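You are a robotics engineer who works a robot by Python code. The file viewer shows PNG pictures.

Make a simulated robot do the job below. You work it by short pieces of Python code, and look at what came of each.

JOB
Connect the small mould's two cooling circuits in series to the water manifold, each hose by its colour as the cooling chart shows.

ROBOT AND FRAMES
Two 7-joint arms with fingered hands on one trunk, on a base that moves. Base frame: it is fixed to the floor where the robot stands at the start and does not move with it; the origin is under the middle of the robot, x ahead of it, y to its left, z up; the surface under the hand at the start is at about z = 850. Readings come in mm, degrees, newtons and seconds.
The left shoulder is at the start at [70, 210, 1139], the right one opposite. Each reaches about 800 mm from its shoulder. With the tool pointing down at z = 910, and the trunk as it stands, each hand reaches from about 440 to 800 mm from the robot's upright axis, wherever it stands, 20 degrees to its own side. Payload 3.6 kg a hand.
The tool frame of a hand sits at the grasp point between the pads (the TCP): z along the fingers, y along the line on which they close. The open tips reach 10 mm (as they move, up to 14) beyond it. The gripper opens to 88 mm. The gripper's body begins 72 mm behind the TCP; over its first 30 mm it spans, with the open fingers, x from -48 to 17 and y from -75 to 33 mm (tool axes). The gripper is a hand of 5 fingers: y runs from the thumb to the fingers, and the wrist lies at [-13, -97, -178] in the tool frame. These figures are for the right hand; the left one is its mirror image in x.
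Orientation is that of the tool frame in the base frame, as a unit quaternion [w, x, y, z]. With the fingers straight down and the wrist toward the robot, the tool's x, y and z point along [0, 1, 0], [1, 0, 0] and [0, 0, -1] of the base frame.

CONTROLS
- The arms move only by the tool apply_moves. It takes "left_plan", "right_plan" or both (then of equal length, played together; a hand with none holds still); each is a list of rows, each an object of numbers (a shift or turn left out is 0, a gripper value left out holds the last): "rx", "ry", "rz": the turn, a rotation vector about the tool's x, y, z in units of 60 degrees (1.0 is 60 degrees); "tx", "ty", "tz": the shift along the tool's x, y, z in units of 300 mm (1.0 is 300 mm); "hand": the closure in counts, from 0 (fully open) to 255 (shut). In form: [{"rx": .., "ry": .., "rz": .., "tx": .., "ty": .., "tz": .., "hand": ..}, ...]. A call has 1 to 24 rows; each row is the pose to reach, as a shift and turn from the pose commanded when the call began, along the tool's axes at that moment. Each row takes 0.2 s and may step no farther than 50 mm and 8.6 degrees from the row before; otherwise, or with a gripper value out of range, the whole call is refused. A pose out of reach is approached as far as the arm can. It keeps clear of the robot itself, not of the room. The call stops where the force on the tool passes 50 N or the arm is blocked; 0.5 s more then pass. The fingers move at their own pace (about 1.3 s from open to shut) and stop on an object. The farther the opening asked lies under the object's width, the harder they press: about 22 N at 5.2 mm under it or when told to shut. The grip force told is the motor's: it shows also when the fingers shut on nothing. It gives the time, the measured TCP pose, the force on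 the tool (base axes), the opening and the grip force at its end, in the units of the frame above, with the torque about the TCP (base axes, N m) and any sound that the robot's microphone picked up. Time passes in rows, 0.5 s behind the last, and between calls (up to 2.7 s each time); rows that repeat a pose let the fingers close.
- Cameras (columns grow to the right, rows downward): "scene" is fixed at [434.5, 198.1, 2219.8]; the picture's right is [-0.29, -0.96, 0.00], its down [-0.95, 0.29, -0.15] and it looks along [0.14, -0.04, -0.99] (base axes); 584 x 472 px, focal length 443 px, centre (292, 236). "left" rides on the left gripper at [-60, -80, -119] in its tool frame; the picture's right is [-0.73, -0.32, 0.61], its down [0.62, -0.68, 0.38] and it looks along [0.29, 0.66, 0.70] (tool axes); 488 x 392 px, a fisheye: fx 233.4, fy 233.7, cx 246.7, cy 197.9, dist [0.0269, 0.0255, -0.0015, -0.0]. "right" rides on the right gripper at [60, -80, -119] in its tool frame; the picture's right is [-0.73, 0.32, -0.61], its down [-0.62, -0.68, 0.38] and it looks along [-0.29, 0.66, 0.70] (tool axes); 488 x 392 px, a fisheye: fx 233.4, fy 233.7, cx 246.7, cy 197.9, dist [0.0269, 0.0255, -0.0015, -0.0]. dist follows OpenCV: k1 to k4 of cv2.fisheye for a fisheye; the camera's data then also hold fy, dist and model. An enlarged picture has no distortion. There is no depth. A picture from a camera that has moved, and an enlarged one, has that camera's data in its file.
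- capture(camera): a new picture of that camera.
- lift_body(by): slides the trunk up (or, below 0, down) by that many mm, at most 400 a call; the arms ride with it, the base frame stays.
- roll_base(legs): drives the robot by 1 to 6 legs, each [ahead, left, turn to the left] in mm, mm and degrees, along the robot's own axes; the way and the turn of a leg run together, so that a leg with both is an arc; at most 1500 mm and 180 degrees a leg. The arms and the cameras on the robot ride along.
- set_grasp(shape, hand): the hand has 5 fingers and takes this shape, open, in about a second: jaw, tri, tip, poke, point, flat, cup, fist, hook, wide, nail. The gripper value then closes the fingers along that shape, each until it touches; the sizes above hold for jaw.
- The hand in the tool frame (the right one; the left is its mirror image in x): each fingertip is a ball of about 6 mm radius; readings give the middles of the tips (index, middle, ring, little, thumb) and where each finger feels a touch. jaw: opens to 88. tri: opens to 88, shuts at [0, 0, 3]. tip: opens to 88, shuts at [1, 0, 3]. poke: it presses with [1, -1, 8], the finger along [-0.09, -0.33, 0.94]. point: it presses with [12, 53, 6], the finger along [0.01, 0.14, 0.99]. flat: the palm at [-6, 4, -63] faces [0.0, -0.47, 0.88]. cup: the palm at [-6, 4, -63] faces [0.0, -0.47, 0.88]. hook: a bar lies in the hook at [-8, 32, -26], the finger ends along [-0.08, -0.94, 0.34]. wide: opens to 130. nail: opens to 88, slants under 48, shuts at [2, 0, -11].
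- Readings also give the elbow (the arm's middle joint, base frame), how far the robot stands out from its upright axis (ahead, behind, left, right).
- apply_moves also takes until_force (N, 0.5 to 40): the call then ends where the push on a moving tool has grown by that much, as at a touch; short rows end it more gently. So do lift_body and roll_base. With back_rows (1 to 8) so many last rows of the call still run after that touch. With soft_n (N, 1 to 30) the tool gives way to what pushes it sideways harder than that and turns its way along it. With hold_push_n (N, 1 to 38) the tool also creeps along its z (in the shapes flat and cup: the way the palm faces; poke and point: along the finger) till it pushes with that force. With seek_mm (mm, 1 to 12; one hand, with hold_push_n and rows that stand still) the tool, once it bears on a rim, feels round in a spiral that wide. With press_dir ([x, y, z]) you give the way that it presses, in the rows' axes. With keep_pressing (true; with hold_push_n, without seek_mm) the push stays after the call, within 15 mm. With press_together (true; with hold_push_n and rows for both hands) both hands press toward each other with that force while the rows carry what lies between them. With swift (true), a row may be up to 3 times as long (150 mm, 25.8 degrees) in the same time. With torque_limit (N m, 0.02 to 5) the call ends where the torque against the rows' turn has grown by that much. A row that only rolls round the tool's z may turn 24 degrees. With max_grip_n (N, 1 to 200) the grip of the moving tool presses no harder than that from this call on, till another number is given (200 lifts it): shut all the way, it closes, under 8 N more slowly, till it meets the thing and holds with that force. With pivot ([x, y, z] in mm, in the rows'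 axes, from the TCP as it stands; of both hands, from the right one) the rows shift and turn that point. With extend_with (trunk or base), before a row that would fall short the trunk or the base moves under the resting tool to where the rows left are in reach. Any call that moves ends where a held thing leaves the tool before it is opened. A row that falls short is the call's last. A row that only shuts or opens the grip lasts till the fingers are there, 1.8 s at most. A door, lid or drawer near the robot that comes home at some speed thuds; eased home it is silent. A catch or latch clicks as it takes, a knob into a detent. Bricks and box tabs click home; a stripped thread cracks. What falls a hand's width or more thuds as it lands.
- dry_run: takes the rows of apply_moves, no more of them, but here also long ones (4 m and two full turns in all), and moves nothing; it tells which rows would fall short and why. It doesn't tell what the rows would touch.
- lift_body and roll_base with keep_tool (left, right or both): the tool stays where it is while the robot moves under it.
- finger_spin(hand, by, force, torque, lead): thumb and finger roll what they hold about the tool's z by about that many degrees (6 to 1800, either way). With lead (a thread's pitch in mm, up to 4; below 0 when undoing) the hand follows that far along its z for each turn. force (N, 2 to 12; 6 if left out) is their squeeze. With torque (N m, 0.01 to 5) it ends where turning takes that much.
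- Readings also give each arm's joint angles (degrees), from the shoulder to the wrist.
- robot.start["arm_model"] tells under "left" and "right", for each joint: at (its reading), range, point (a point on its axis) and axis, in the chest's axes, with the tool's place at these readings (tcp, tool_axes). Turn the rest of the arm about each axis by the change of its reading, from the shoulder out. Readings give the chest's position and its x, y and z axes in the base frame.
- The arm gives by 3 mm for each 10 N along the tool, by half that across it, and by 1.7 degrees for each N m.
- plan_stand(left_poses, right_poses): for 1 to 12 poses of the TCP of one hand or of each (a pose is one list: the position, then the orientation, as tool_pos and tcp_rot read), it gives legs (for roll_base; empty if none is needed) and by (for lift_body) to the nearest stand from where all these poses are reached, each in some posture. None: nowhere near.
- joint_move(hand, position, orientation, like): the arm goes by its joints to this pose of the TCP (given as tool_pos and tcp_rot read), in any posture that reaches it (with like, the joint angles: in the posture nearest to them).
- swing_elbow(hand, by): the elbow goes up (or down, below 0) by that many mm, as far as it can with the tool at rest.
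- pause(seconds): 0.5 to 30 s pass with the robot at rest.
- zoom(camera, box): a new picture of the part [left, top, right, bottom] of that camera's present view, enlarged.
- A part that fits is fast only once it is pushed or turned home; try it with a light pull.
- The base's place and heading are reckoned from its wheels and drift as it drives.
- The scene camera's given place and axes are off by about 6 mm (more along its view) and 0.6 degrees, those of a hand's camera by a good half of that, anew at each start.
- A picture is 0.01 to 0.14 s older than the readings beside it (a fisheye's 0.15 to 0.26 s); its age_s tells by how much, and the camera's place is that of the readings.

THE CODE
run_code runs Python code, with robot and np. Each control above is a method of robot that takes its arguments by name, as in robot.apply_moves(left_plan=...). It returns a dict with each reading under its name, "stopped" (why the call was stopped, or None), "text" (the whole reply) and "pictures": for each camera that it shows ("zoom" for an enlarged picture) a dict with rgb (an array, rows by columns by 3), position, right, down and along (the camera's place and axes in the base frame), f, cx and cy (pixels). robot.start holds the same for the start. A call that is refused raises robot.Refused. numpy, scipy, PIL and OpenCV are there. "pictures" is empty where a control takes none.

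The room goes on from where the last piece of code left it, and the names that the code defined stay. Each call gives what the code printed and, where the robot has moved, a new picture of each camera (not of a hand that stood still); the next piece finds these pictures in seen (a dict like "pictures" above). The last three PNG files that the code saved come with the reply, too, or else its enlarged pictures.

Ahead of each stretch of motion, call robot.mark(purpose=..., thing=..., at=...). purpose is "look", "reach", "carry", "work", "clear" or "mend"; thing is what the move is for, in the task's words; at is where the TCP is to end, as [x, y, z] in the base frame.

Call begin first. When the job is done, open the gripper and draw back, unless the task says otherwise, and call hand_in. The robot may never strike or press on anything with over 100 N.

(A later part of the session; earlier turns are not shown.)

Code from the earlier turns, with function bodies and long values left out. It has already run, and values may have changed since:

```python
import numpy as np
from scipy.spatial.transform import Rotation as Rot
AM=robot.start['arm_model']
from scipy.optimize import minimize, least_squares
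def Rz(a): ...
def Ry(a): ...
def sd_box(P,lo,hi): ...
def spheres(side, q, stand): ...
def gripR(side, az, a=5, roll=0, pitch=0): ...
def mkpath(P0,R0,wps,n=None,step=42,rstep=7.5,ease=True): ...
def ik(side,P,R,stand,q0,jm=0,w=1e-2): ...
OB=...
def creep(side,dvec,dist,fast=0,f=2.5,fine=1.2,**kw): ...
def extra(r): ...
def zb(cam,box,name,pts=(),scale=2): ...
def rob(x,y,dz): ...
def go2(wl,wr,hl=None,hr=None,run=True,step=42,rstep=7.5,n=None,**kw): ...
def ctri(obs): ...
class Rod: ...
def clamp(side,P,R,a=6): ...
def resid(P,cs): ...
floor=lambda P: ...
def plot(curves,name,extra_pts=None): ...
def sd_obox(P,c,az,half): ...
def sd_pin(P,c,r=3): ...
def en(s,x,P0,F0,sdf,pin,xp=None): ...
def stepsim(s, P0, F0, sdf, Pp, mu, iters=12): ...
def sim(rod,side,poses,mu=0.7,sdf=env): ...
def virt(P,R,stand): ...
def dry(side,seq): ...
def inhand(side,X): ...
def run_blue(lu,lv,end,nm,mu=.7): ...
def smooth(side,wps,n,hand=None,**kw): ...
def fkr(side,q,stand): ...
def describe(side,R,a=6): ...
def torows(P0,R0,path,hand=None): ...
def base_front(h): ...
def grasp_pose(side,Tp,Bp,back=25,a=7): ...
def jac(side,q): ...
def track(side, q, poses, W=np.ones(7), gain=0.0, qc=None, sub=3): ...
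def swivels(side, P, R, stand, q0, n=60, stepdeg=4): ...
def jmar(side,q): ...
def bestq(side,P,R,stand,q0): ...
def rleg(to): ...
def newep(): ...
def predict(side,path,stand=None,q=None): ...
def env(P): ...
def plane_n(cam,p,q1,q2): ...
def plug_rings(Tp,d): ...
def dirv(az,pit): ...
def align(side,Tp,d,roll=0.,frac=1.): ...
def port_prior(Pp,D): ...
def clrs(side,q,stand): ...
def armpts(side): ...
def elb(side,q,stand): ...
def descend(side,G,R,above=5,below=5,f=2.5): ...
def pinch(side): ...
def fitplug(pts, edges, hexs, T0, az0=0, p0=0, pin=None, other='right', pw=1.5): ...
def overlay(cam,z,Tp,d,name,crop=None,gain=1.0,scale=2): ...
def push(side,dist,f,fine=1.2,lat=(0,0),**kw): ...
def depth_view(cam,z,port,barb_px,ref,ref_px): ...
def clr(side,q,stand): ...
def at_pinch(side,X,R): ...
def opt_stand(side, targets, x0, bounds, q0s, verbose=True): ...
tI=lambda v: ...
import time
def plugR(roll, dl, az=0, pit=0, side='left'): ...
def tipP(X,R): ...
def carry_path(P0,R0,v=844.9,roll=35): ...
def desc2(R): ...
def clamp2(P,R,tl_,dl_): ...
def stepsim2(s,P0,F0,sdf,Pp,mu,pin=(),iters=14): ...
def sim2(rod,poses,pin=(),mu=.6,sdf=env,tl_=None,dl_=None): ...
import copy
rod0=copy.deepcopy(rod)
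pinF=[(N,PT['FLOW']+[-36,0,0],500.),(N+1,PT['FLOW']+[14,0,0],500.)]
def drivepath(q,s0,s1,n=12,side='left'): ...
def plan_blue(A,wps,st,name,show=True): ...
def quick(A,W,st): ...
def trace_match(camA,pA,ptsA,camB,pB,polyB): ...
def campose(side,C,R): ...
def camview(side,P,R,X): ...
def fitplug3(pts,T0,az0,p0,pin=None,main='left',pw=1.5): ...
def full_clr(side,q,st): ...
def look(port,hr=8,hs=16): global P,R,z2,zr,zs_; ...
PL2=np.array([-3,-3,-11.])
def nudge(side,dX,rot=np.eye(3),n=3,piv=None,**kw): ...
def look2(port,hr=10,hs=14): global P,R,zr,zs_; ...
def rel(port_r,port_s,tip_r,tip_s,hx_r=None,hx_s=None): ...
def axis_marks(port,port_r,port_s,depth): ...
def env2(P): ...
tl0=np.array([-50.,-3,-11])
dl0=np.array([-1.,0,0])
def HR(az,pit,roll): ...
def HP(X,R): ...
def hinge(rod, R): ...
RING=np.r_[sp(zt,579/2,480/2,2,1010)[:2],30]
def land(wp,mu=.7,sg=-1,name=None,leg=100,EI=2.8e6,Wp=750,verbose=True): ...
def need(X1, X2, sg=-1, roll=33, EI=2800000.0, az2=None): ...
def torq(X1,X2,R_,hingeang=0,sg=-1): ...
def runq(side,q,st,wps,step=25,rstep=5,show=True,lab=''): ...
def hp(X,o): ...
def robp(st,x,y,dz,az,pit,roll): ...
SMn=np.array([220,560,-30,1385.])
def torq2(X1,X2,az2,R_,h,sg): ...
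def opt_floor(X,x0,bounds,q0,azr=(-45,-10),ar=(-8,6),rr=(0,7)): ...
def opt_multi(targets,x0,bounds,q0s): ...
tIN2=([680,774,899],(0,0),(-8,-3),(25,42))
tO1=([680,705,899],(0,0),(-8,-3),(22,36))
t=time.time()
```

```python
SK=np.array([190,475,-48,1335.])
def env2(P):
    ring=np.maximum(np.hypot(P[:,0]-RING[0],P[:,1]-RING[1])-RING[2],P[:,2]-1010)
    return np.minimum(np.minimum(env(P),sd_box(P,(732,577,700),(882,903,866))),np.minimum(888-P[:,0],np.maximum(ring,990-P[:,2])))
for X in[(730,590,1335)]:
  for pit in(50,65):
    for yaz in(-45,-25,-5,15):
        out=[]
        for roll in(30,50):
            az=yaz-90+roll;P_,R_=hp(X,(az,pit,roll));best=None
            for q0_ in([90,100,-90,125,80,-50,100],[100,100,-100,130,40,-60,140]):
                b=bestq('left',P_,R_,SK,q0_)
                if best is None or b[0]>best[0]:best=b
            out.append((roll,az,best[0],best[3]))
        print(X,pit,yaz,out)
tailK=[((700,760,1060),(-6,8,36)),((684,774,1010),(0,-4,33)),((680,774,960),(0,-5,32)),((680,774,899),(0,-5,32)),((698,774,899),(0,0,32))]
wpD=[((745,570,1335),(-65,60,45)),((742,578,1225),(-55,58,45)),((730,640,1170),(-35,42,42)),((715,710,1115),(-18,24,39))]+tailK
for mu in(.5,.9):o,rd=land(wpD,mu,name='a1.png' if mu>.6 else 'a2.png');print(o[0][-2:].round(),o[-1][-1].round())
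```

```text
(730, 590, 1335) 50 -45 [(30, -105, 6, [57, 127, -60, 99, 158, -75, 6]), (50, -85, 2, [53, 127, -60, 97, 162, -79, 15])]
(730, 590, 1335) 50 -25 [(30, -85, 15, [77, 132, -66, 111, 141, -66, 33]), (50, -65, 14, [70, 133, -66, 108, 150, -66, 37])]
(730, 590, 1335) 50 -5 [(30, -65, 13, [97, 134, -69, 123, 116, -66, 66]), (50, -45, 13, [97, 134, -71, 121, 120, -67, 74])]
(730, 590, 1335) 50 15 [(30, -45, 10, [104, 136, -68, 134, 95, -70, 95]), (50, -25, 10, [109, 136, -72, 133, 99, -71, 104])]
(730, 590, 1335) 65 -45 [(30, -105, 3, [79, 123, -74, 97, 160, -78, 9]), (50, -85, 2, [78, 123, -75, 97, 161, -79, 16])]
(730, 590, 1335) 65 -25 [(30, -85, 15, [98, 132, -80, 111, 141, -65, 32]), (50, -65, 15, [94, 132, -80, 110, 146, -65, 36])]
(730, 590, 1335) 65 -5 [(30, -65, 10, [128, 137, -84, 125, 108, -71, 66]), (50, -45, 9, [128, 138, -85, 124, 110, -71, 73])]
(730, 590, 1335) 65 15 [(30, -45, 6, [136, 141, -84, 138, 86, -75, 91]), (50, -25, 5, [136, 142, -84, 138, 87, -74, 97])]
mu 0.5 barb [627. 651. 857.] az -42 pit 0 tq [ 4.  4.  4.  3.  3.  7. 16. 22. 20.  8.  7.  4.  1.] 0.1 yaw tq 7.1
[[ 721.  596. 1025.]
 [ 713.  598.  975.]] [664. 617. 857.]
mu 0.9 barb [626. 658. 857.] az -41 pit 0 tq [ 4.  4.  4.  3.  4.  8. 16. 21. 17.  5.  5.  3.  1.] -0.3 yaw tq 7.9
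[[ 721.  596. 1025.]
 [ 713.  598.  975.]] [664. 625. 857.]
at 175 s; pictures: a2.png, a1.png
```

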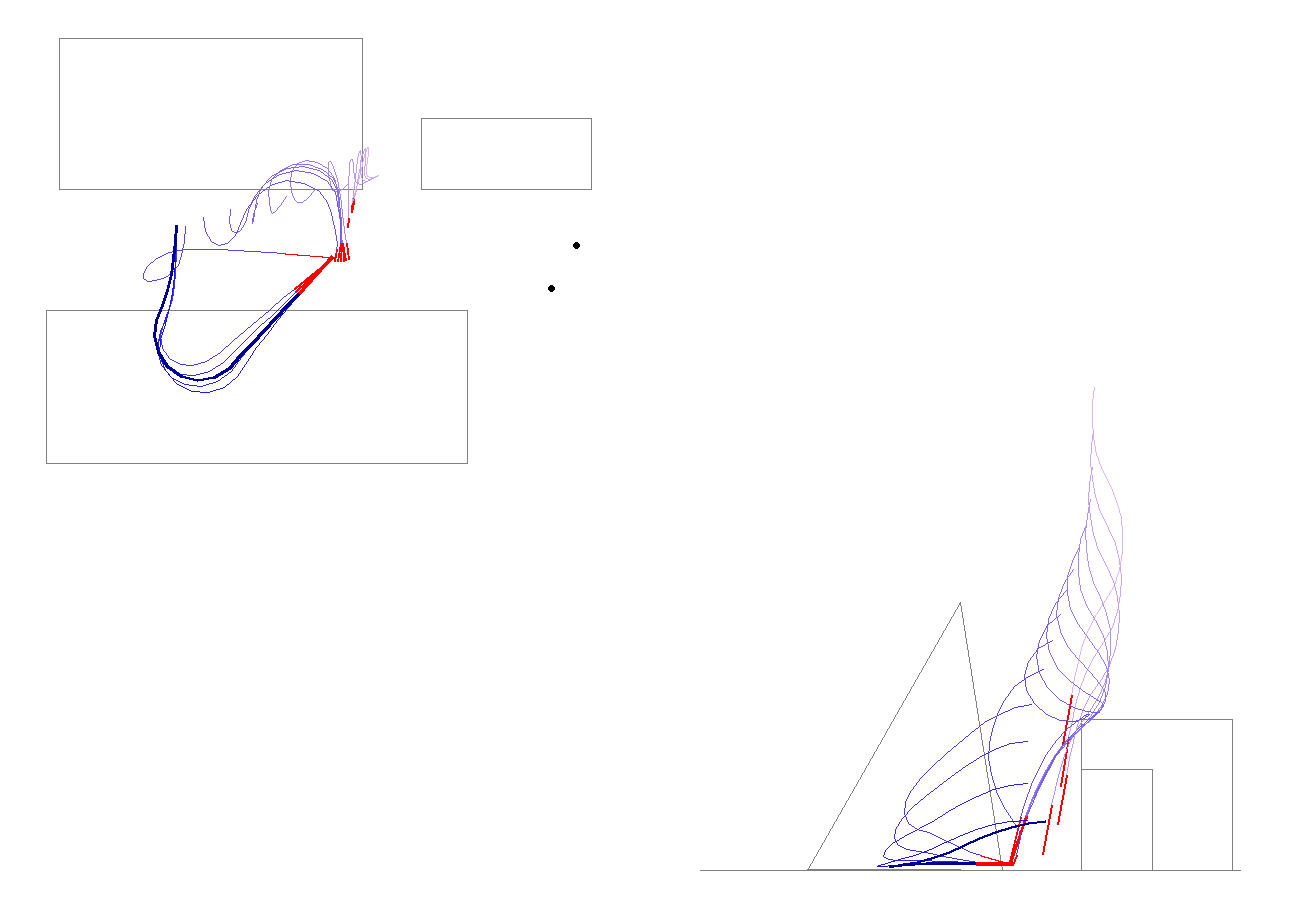

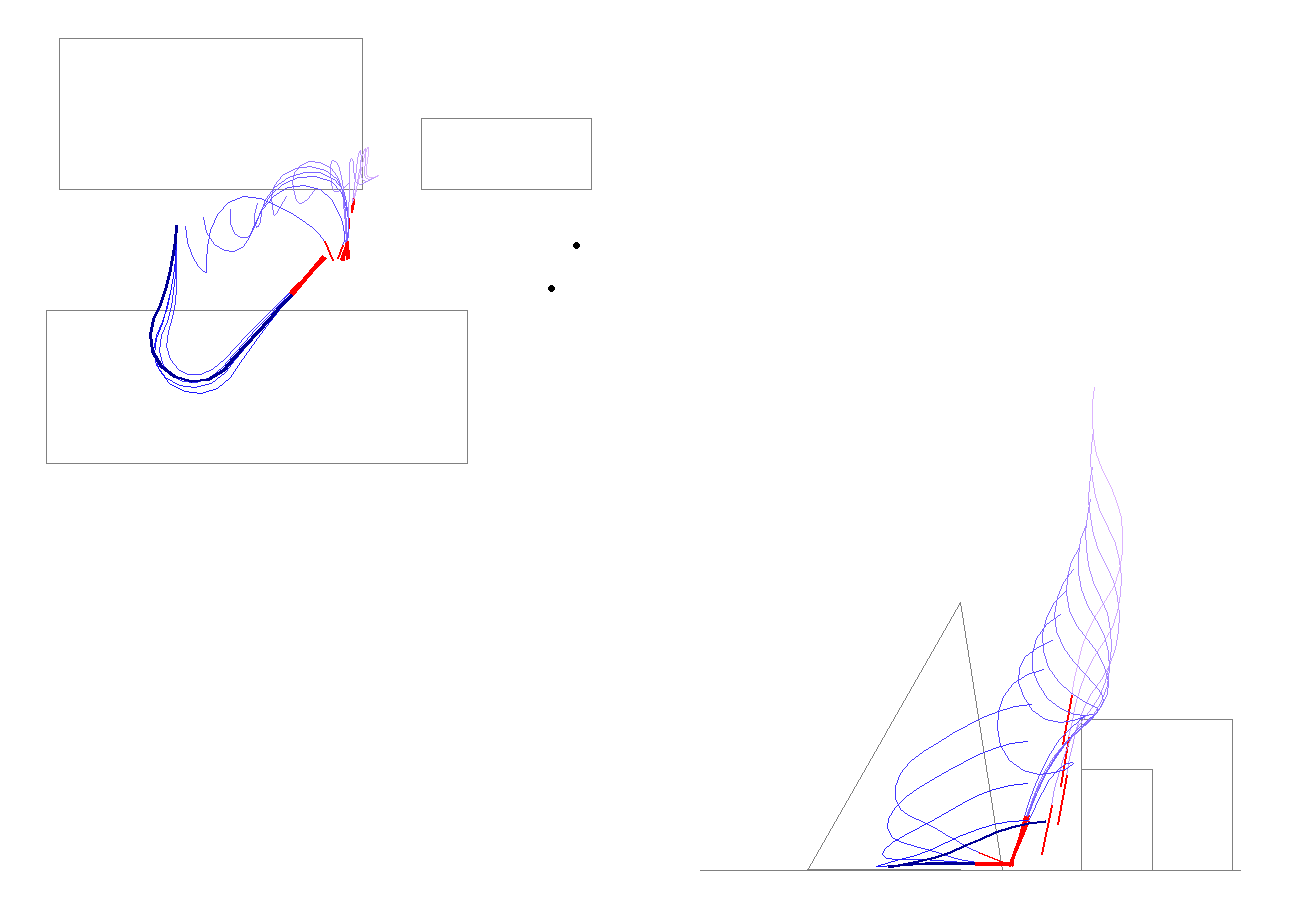

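```python
tailK=[((688,768,1060),(-4,10,36)),((682,774,1010),(0,-2,33)),((680,774,960),(0,-5,32)),((680,774,899),(0,-5,32)),((698,774,899),(0,0,32))]
V={'E':[((772,535,1335),(-55,60,45)),((770,537,1218),(-50,60,45)),((725,575,1195),(-30,55,42)),((700,660,1160),(-15,42,40)),((692,735,1110),(-8,26,38))],
   'F':[((765,550,1335),(-40,60,42)),((762,550,1218),(-28,60,42)),((720,590,1190),(-15,55,40)),((698,680,1150),(-8,42,38)),((690,745,1105),(-5,26,36))]}
for k,w in V.items():
  for mu in(.5,.9):o,rd=land(w+tailK,mu,name=('a1.png' if k=='E' else 'a2.png'));print(k,o[0][-1].round(),[x[-1].round().astype(int).tolist() for x in o[12::8]])
```

```text
mu 0.5 barb [645. 635. 857.] az -40 pit 0 tq [ 4.  4.  4.  4.  5.  9. 15. 20. 20. 12. 11. 11.  9.  6.  3.] 1.5 yaw tq 4.1
E [735. 557. 975.] [[733, 556, 878], [719, 556, 857], [710, 556, 856], [704, 558, 856], [701, 564, 856], [701, 559, 858], [683, 591, 856], [683, 598, 856], [684, 601, 856], [684, 603, 857]]
mu 0.9 barb [658. 625. 857.] az -39 pit 0 tq [ 4.  4.  4.  4.  5. 10. 16. 19. 13. 11.  9.  8.  7.  5.  4.] 2.4 yaw tq 2.2
E [735. 557. 975.] [[733, 556, 878], [724, 556, 857], [716, 554, 856], [712, 557, 855], [711, 563, 855], [707, 569, 856], [703, 582, 855], [698, 587, 855], [697, 591, 856], [697, 594, 857]]
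mu 0.5 barb [643. 632. 857.] az -41 pit 0 tq [ 4.  4.  4.  4.  7.  9. 15. 20. 13. 12. 11.  9.  6.  3.] 1.5 yaw tq 4.0
F [724. 561. 976.] [[721, 554, 878], [704, 545, 856], [697, 545, 856], [694, 550, 856], [692, 558, 855], [685, 576, 857], [679, 592, 856], [680, 596, 856], [680, 598, 857]]
mu 0.9 barb [656. 620. 857.] az -42 pit 0 tq [ 4.  4.  4.  4.  8. 10. 14. 18.  6. 12. 11.  9.  6.  4.] 2.6 yaw tq 1.8
F [724. 561. 976.] [[721, 554, 878], [709, 550, 856], [703, 552, 856], [699, 556, 857], [699, 560, 854], [697, 570, 856], [695, 578, 857], [693, 583, 855], [693, 585, 856]]
at 175 s; pictures: a1.png, a2.png
```

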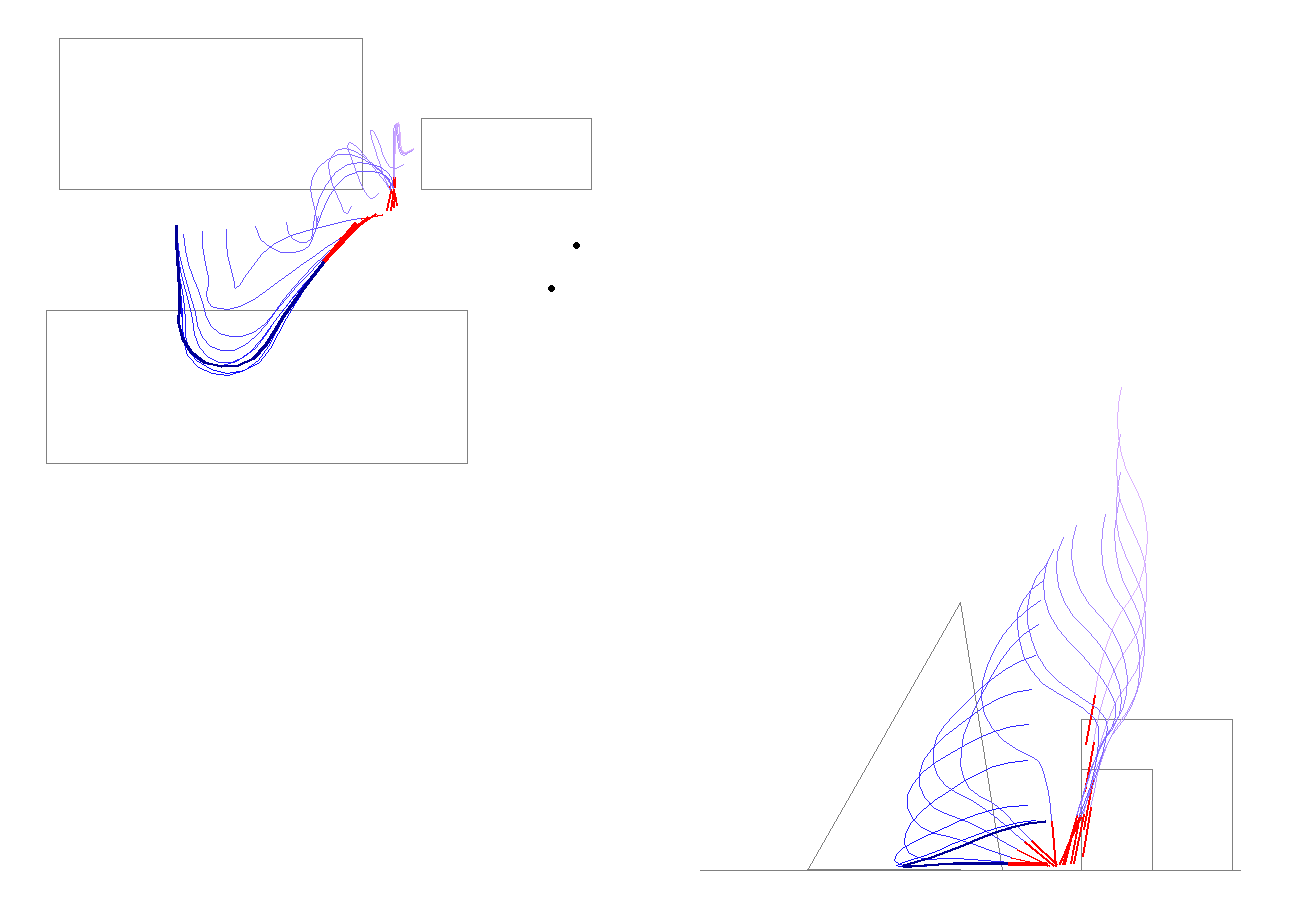

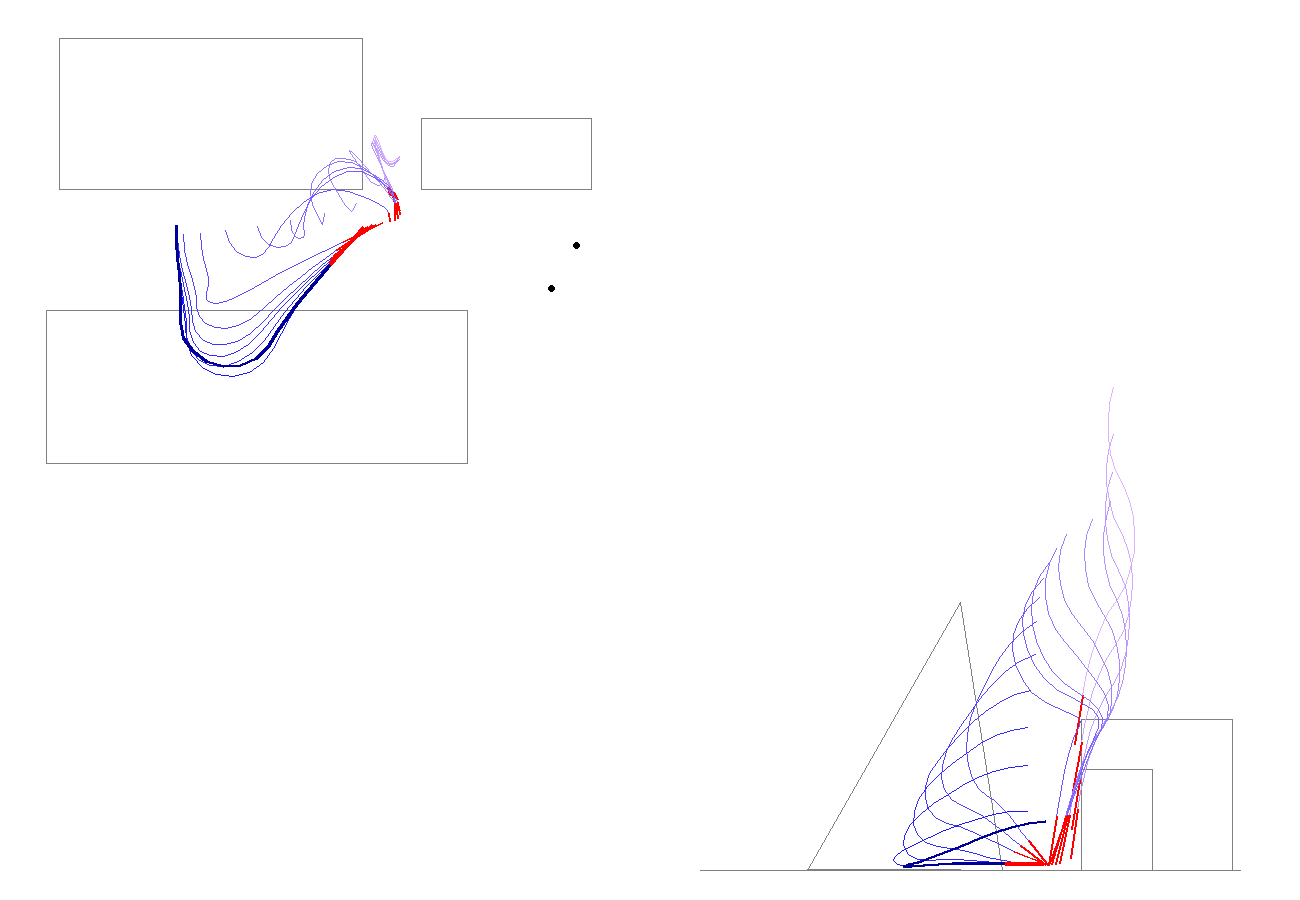

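```python
tailK=[((690,768,1050),(0,22,30)),((683,774,1005),(0,12,31)),((680,774,960),(0,3,32)),((680,774,899),(0,-3,32)),((698,774,899),(0,0,32))]
V={'G':[((735,600,1335),(10,65,20)),((735,603,1218),(10,65,20)),((725,640,1180),(6,60,22)),((712,700,1130),(3,48,25)),((698,745,1088),(0,34,28))],
   'H':[((748,575,1335),(-5,70,25)),((748,578,1218),(-3,70,25)),((730,625,1182),(0,62,25)),((712,695,1130),(0,48,26)),((698,745,1088),(0,34,28))]}
for k,w in V.items():
  for mu in(.5,.9):o,rd=land(w+tailK,mu,name=('a1.png' if k=='G' else 'a2.png'));print(k,o[0][-1].round(),[x[-1].round().astype(int).tolist() for x in o[12::8]])
```

```text
mu 0.5 barb [661. 625. 857.] az -38 pit 0 tq [ 4.  4.  4.  3.  3.  3.  5.  8. 10.  9.  7.  4.  3.] 2.6 yaw tq 2.0
G [713. 574. 976.] [[713, 576, 881], [710, 571, 857], [709, 570, 856], [708, 571, 856], [705, 576, 856], [701, 585, 856], [700, 590, 856], [700, 594, 857]]
mu 0.9 barb [662. 619. 857.] az -40 pit 0 tq [4. 4. 4. 3. 2. 3. 5. 7. 8. 6. 5. 3. 3.] 2.8 yaw tq 1.3
G [713. 574. 976.] [[713, 576, 881], [711, 573, 857], [711, 573, 856], [709, 575, 856], [706, 577, 856], [702, 581, 855], [700, 585, 855], [700, 587, 856]]
mu 0.5 barb [656. 623. 857.] az -40 pit 0 tq [ 3.  3.  3.  3.  3.  4.  6.  8.  9. 10.  8.  5.  3.] 2.5 yaw tq 2.2
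H [722. 556. 975.] [[722, 557, 879], [712, 550, 857], [711, 550, 857], [709, 551, 857], [704, 563, 857], [697, 579, 856], [695, 586, 856], [694, 589, 857], [695, 591, 857]]
mu 0.9 barb [660. 608. 856.] az -43 pit -1 tq [ 3.  3.  3.  3.  3.  3.  5.  8. 10.  9.  4.  2.  3.] 3.1 yaw tq -0.3
H [722. 556. 975.] [[722, 557, 879], [712, 550, 857], [710, 551, 856], [709, 553, 856], [706, 557, 856], [701, 564, 856], [698, 570, 854], [696, 572, 854], [696, 573, 856]]
at 175 s; pictures: a1.png, a2.png
```

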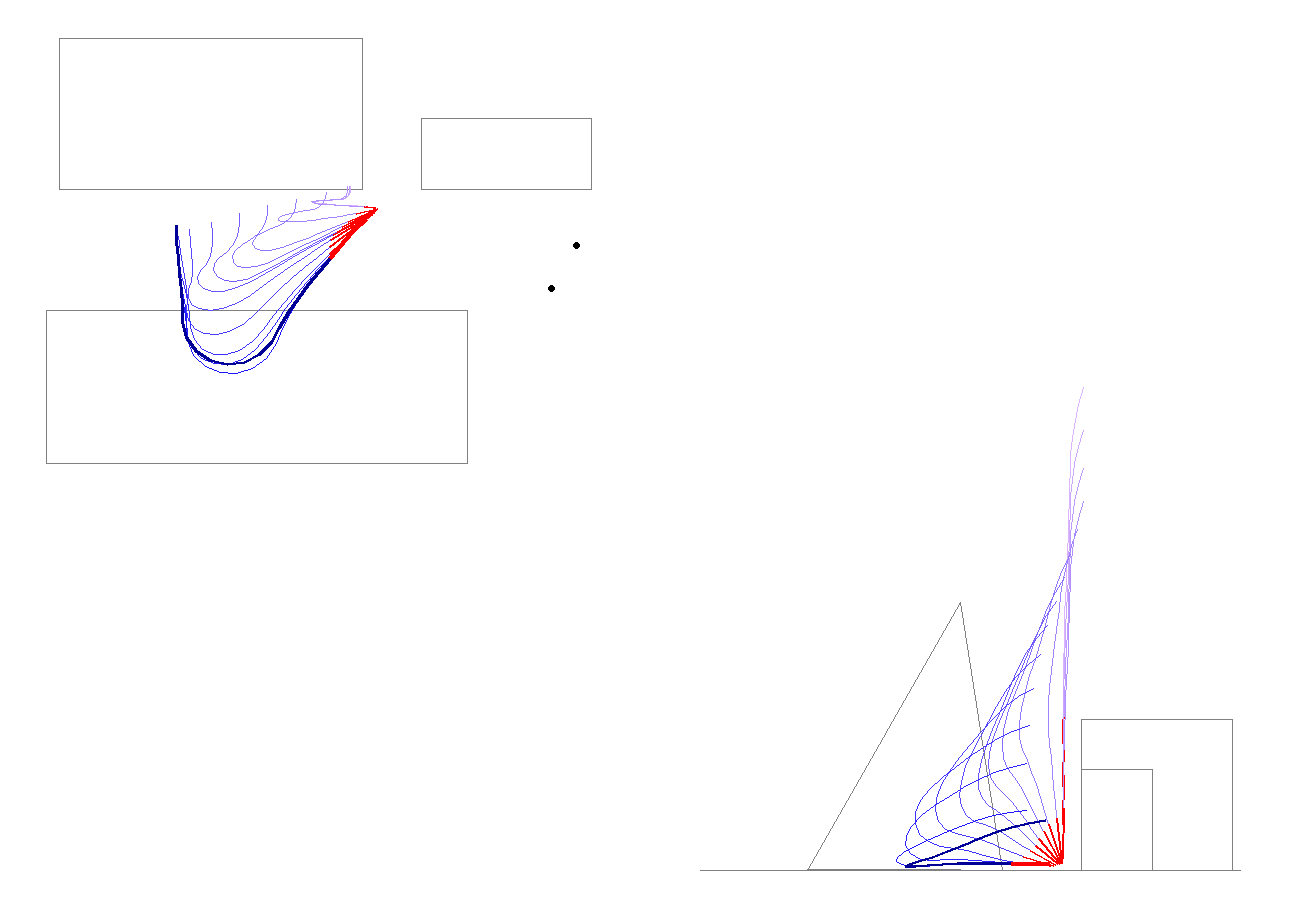

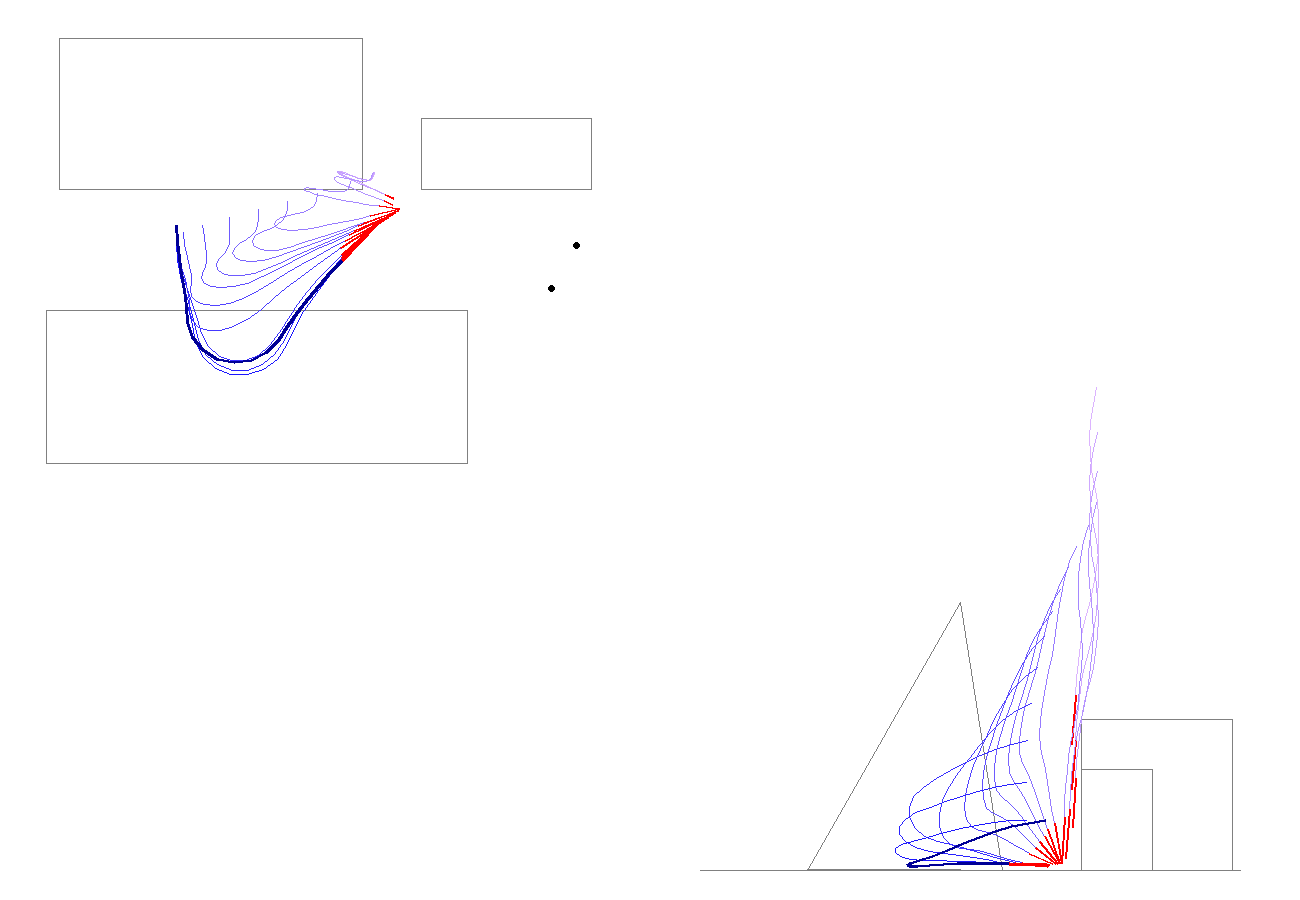

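```python
dlo=gripR('left',-62,3,-1).T@dirv(-64.5,0.8);tlo=np.array([-49.7,-4.6,-9.6])
def hinge2(rod,R,dl_):
    t=rod.EI/rod.ds*rod.x[1];g=np.cross((R@dl_)*24,[0,0,-rod.Wp])@R[:,1];return float(round(-(t+g)*4e-4,1))
rod=copy.deepcopy(rod0);Pa=np.array([619.9,230.6,960.]);Ra=gripR('left',-62,3,-1)
RA=plugR(16,dlo,-56,2);seq=[(Pa,Ra,0),(np.array([598,310,983.]),RA,3),(np.array([598,310,1072.]),RA,8),(np.array([787,436,1073.]),Rz(-7)@RA,9),(np.array([788,614,1073.]),Rz(-7)@RA,13),(np.array([748,720,1052.]),plugR(30,dlo,-30,-3),13),(np.array([682,834,1025.]),plugR(35,dlo,-3,-8),14),(np.array([672,842,888.]),plugR(31,dlo,-7,-10),12),(np.array([683,840,882.]),plugR(31,dlo,-8,-6.5),12),(np.array([678,838,882.]),plugR(31,dlo,-8,-6.5),30)]
prev=seq[0]
for P_,R_,ang in seq:
    d_=Ry(-ang)@dlo if (Ry(-ang)@dlo)[2]<dlo[2] else Ry(ang)@dlo;t_=PL2+d_*47.5
    path=mkpath(prev[0],prev[1],[(P_+1e-3,R_)],step=15,rstep=3,ease=False)+[(P_,R_)]*3;cur,fm=sim2(rod,path,pinF,mu=.8,tl_=t_,dl_=d_);prev=(P_,R_)
    print(P_,ang,'hinge',hinge2(rod,R_,d_),'yaw',round(rod.x[2]*rod.EI/rod.ds*4e-4,1))
```

```text
[619.9 230.6 960. ] 0 hinge 1.5 yaw -3.8
[598. 310. 983.] 3 hinge 1.4 yaw -0.8
[ 598.  310. 1072.] 8 hinge 6.2 yaw -0.2
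[ 787.  436. 1073.] 9 hinge 1.8 yaw -10.0
[ 788.  614. 1073.] 13 hinge 9.6 yaw -6.1
[ 748.  720. 1052.] 13 hinge 5.3 yaw -7.9
[ 682.  834. 1025.] 14 hinge 2.9 yaw -4.6
[672. 842. 888.] 12 hinge -19.8 yaw -4.9
[683. 840. 882.] 12 hinge -19.6 yaw -4.9
[678. 838. 882.] 30 hinge -16.3 yaw 3.0
at 175 s; pictures: none, as the robot has not moved
```

```python
def land2(wp,mu=.7,sg=-1,name=None,leg=100,phi=0.,t0=6.5,sdf=None,step=10,st=None,qd=None,rod=None):
    sdf=sdf or env2;ps=[hp(*w) for w in wp];dl_=lambda:np.array([-np.cos(np.radians(phi)),0,-np.sin(np.radians(phi))]);cl=lambda P_,R_:clamp2(P_,R_,PL2+47*dl_(),dl_())
    if rod is None:rod=Rod(leg,40,sg,2.8e6,750,1.2);rod.solve(*cl(*ps[0]))
    path=[ps[0]]+mkpath(*ps[0],ps[1:],step=step,rstep=3.5,ease=False);path+=[path[-1]]*2
    Pp=rod.kin(rod.x,*cl(*ps[0]))[0];out=[];tq=[];ph=[]
    for P_,R_ in path:
        for k in range(3):
            Pp=stepsim2(rod,*cl(P_,R_),sdf,Pp,mu,iters=14 if k==0 else 6);t_=hinge2(rod,R_,dl_())
            if abs(t_)<=t0:break
            dphi=np.sign(t_)*min(4,(abs(t_)-t0)*2+.5);phi+=dphi;rod.x[1]+=np.radians(dphi)*SGN
        out.append(Pp);tq.append(t_);ph.append(phi)
    d=out[-1][-1]-out[-1][-2]
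    print('mu',mu,'barb',out[-1][-2].round(),'az',round(np.degrees(np.arctan2(d[1],d[0]))),'phi',np.round(ph[::6]),round(phi),'tq end',tq[-1],'hang',out[0][-1].round())
    if name:plot(out[::5]+[out[-1]],name)
    return out,rod
# sign of the joint-0 offset that keeps the hose in place when the plug pivots
R_=HR(0,0,0);F0=clamp2(np.zeros(3),R_,PL2+47*dl0,dl0)[1];d1=np.array([-np.cos(.1),0,-np.sin(.1)]);F1=clamp2(np.zeros(3),R_,PL2+47*d1,d1)[1];SGN=np.sign(Rot.from_matrix(F1.T@F0).as_rotvec()[1]);print(SGN)
tailK=[((700,762,1060),(-3,22,32)),((686,772,1015),(0,4,33)),((681,774,975),(0,-6,33)),((680,774,899),(0,-8,33)),((698,774,899),(0,-6,33))]
V={'I':[((775,545,1335),(-35,62,40)),((772,548,1218),(-22,62,35)),((742,600,1190),(-12,60,33)),((722,675,1145),(-6,50,32)),((710,730,1100),(-4,36,32))],
   'J':[((762,565,1335),(-15,66,30)),((760,568,1218),(-8,66,28)),((738,620,1182),(-4,60,28)),((720,690,1135),(-3,48,30)),((708,738,1095),(-3,35,32))]}
for k,w in V.items():
  for mu in(.5,.9):o,rd=land2(w+tailK,mu,name=('a1.png' if k=='I' else 'a2.png'))
  for st in(SK,np.array([170,430,-40,1335.]),np.array([140,400,-35,1335.])):
    P_,R_=hp(*w[0]);b=max([bestq('left',P_,R_,st,q_) for q_ in([100,120,-80,130,90,-65,100],[100,100,-90,132,40,-60,150])],key=lambda b:b[0]);print('  ',k,st,b)
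    if b[3]:runq('left',np.array(b[3],float),st,[hp(*x) for x in w[1:]+tailK],lab='     ')
```

```text
1.0
mu 0.5 barb [703. 605. 883.] az -103 phi [  0.   0.   0.   0.   0.   6.  39.  82. 107. 158. 221. 263. 263.] 263 tq end -0.0 hang [735. 551. 975.]
mu 0.9 barb [751. 562. 905.] az -131 phi [  0.   0.   0.   0.   0.   3.  28.  76. 119. 176. 226. 248. 258.] 258 tq end 6.4 hang [735. 551. 975.]
   I [ 190.  475.  -48. 1335.] (11, 11, 86, [131, 129, -91, 133, 79, -69, 104])
      jm 0 card -8 mould 20 wall 68 err 26.6 q [-44. 109. -54. 101.  75.   4. 165.]
   I [ 170.  430.  -40. 1335.] (19, 19, 129, [129, 120, -97, 125, 82, -62, 98])
      jm 0 card -9 mould 8 wall 69 err 0.0 q [  99.  106. -145.   84.   91.  -50.  109.]
   I [ 140.  400.  -35. 1335.] (29, 29, 188, [116, 111, -93, 115, 90, -51, 92])
      jm 2 card 2 mould 8 wall 70 err 0.0 q [  89.   89. -145.   71.  111.  -45.   98.]
mu 0.5 barb [650. 606. 857.] az -44 phi [ 0.  0.  0.  0.  0.  0.  6. 15. 23. 23. 23. 23.] 23 tq end -2.6 hang [728. 553. 975.]
mu 0.9 barb [683. 637. 887.] az -123 phi [  0.   0.   0.   0.   0.   6.  43.  83. 115. 176. 229. 242.] 247 tq end 6.4 hang [728. 553. 975.]
   J [ 190.  475.  -48. 1335.] (-6, -6, 94, [126, 128, -92, 150, 46, -86, 138])
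      jm 0 card -9 mould 20 wall 61 err 45.9 q [-45. 109. -53. 101.  77.   4. 162.]
   J [ 170.  430.  -40. 1335.] (1, 1, 122, [133, 122, -101, 143, 46, -79, 133])
      jm 0 card -9 mould 8 wall 91 err 12.5 q [  98.  106. -145.   84.   91.  -50.  109.]
   J [ 140.  400.  -35. 1335.] (10, 10, 167, [130, 115, -104, 134, 46, -70, 133])
      jm 1 card 2 mould 8 wall 98 err 0.0 q [  90.   89. -146.   71.  111.  -45.   98.]
at 175 s; pictures: a1.png, a2.png
```

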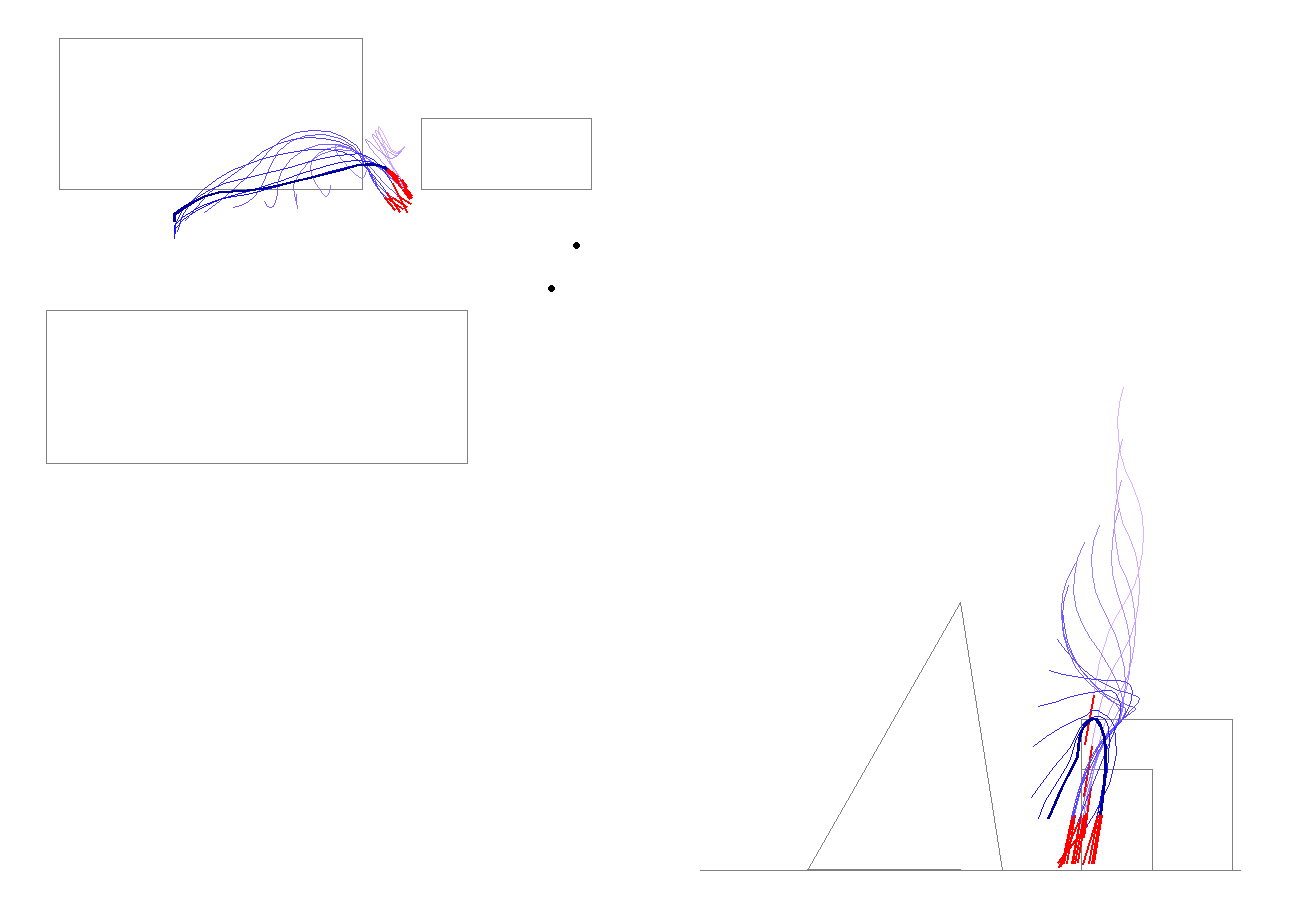

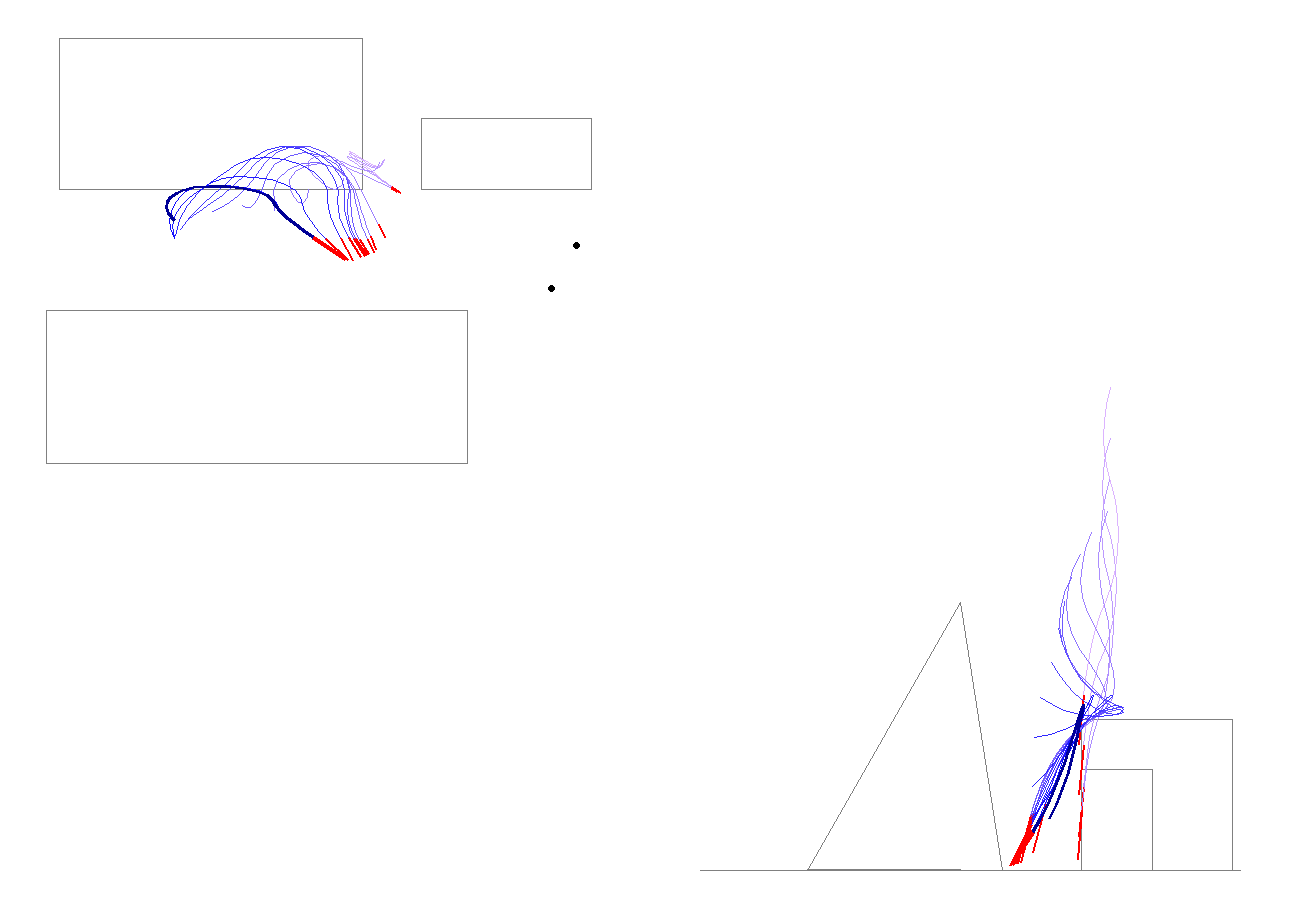

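```python
tD=([856,668,1385],(-22,0),(58,72),(-10,25));tT=([768,650,1009],(-32,-12),(0,10),(0,5));tIN2=([681,774,899],(0,0),(-9,-3),(25,44));tO1=([681,705,899],(0,0),(-9,-3),(22,36))
t=time.time()
for x0,qq in(((170,390,-40,1385),[[60,100,-50,120,40,-60,150],[20,90,-85,75,120,-25,100],[10,85,-70,85,100,-30,120],[20,100,-60,105,70,-65,130]]),((200,350,-25,1385),[[60,80,-60,120,30,-60,150],[20,80,-85,70,120,-25,100],[10,75,-70,80,100,-30,120],[20,80,-60,100,60,-65,130]])):
    st,ps=opt_multi([tD,tIN2,tO1,tT],x0,[(100,235),(200,565),(-60,0),(1300,1395)],qq);print(time.time()-t)
```

```text
score 5.1 st [ 159.  389.  -40. 1378.] eq 0.0
   [856, 668, 1385] [ 62. 118. -60. 117.  38. -70. 163.] [-11.  66.   8.] jm 9 (280, 343, 18) [ 451.  789. 1447.]
   [681, 774, 899] [ 14.  89. -90.  70. 135. -27.  79.] [ 0. -5. 34.] jm 29 (7, 18, 25) [ 550.  736. 1347.]
   [681, 705, 899] [  7.  90. -73.  85.  91. -33. 124.] [ 0. -5. 29.] jm 48 (9, 16, 25) [ 554.  734. 1352.]
   [768, 650, 1009] [ 18.  94. -62. 105.  42. -68. 150.] [-21.  10.   0.] jm 13 (36, 14, 17) [ 557.  733. 1376.]
14.517149448394775
score 5.0 st [ 196.  347.  -27. 1388.] eq 0.0
   [856, 668, 1385] [ 65. 103. -56. 118.  36. -77. 156.] [-10.  64.   7.] jm 4 (268, 345, 18) [ 462.  791. 1420.]
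   [681, 774, 899] [ 26.  82. -85.  68. 104. -41.  92.] [ 0. -8. 32.] jm 40 (6, 14, 25) [ 518.  757. 1326.]
   [681, 705, 899] [ 18.  81. -69.  82.  78. -50. 120.] [ 0. -8. 27.] jm 31 (6, 11, 25) [ 518.  755. 1318.]
   [768, 650, 1009] [ 25.  83. -61. 105.  34. -74. 133.] [-27.   7.   0.] jm 7 (38, 16, 17) [ 525.  754. 1335.]
39.41661763191223
at 175 s; pictures: none, as the robot has not moved
```

```python
SK=np.array([180,400,-40,1385.])
wpT=[((856,668,1388),(-14,64,5)),((856,670,1355),(-14,64,6)),((842,692,1295),(-12,56,14)),((812,728,1205),(-7,38,26)),((772,760,1110),(-2,16,35)),((725,772,1048),(0,1,38)),((684,774,1015),(0,-6,39)),((681,774,960),(0,-7,39)),((681,774,899),(0,-7,39)),((698,774,899),(0,-5,39))]
t=time.time()
for mu in(.5,.9):o,rd=land2(wpT,mu,name='a1.png' if mu>.6 else 'a2.png');print([int(x[-1][0]) for x in o[::6]],o[-1][-1].round())
for q0_ in([62,118,-60,117,38,-70,163],[100,110,-95,117,38,-70,163],[30,120,-30,117,38,-70,163]):
    qd,e=ik('left',*hp(*wpT[0]),SK,np.array(q0_,float));print(qd.round(),round(e,1),elb('left',qd,SK).round());runq('left',qd,SK,[hp(*w) for w in wpT[1:]],lab='land')
print(time.time()-t)
```

```text
mu 0.5 barb [ 750.  651. 1006.] az -16 phi [  0.   0.   0.   0.   0.   0.   0.   0.   9.  15.  15. -20.] -20 tq end -2.5 hang [ 830.  651. 1030.]
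[829, 826, 825, 825, 824, 824, 824, 823, 817, 810, 807, 800] [ 798.  637. 1008.]
mu 0.9 barb [ 761.  658. 1006.] az -22 phi [  0.   0.   0.   0.   0.   0.   0.   0.   3.   3. -20. -41.] -41 tq end -1.7 hang [ 830.  651. 1030.]
[829, 827, 827, 826, 824, 824, 824, 823, 822, 820, 815, 809] [ 808.  639. 1007.]
[ 63. 124. -62. 123.  37. -64. 159.] 0.0 [ 444.  806. 1465.]
land jm 8 card 4 mould 10 wall 18 err 0.0 q [  49.   87. -128.   68.  152.  -28.   68.]
[ 98. 118. -82. 123.  33. -75. 142.] 0.0 [ 462.  812. 1373.]
land jm 1 card 4 mould 10 wall 18 err 17.6 q [  64.   86. -145.   68.  155.  -28.   66.]
[ 44. 131. -55. 123.  37. -55. 172.] 0.0 [ 440.  783. 1527.]
land jm 0 card 4 mould 10 wall 18 err 3.3 q [  34.   88. -113.   68.  149.  -29.   70.]
22.334438800811768
at 175 s; pictures: a2.png, a1.png
```

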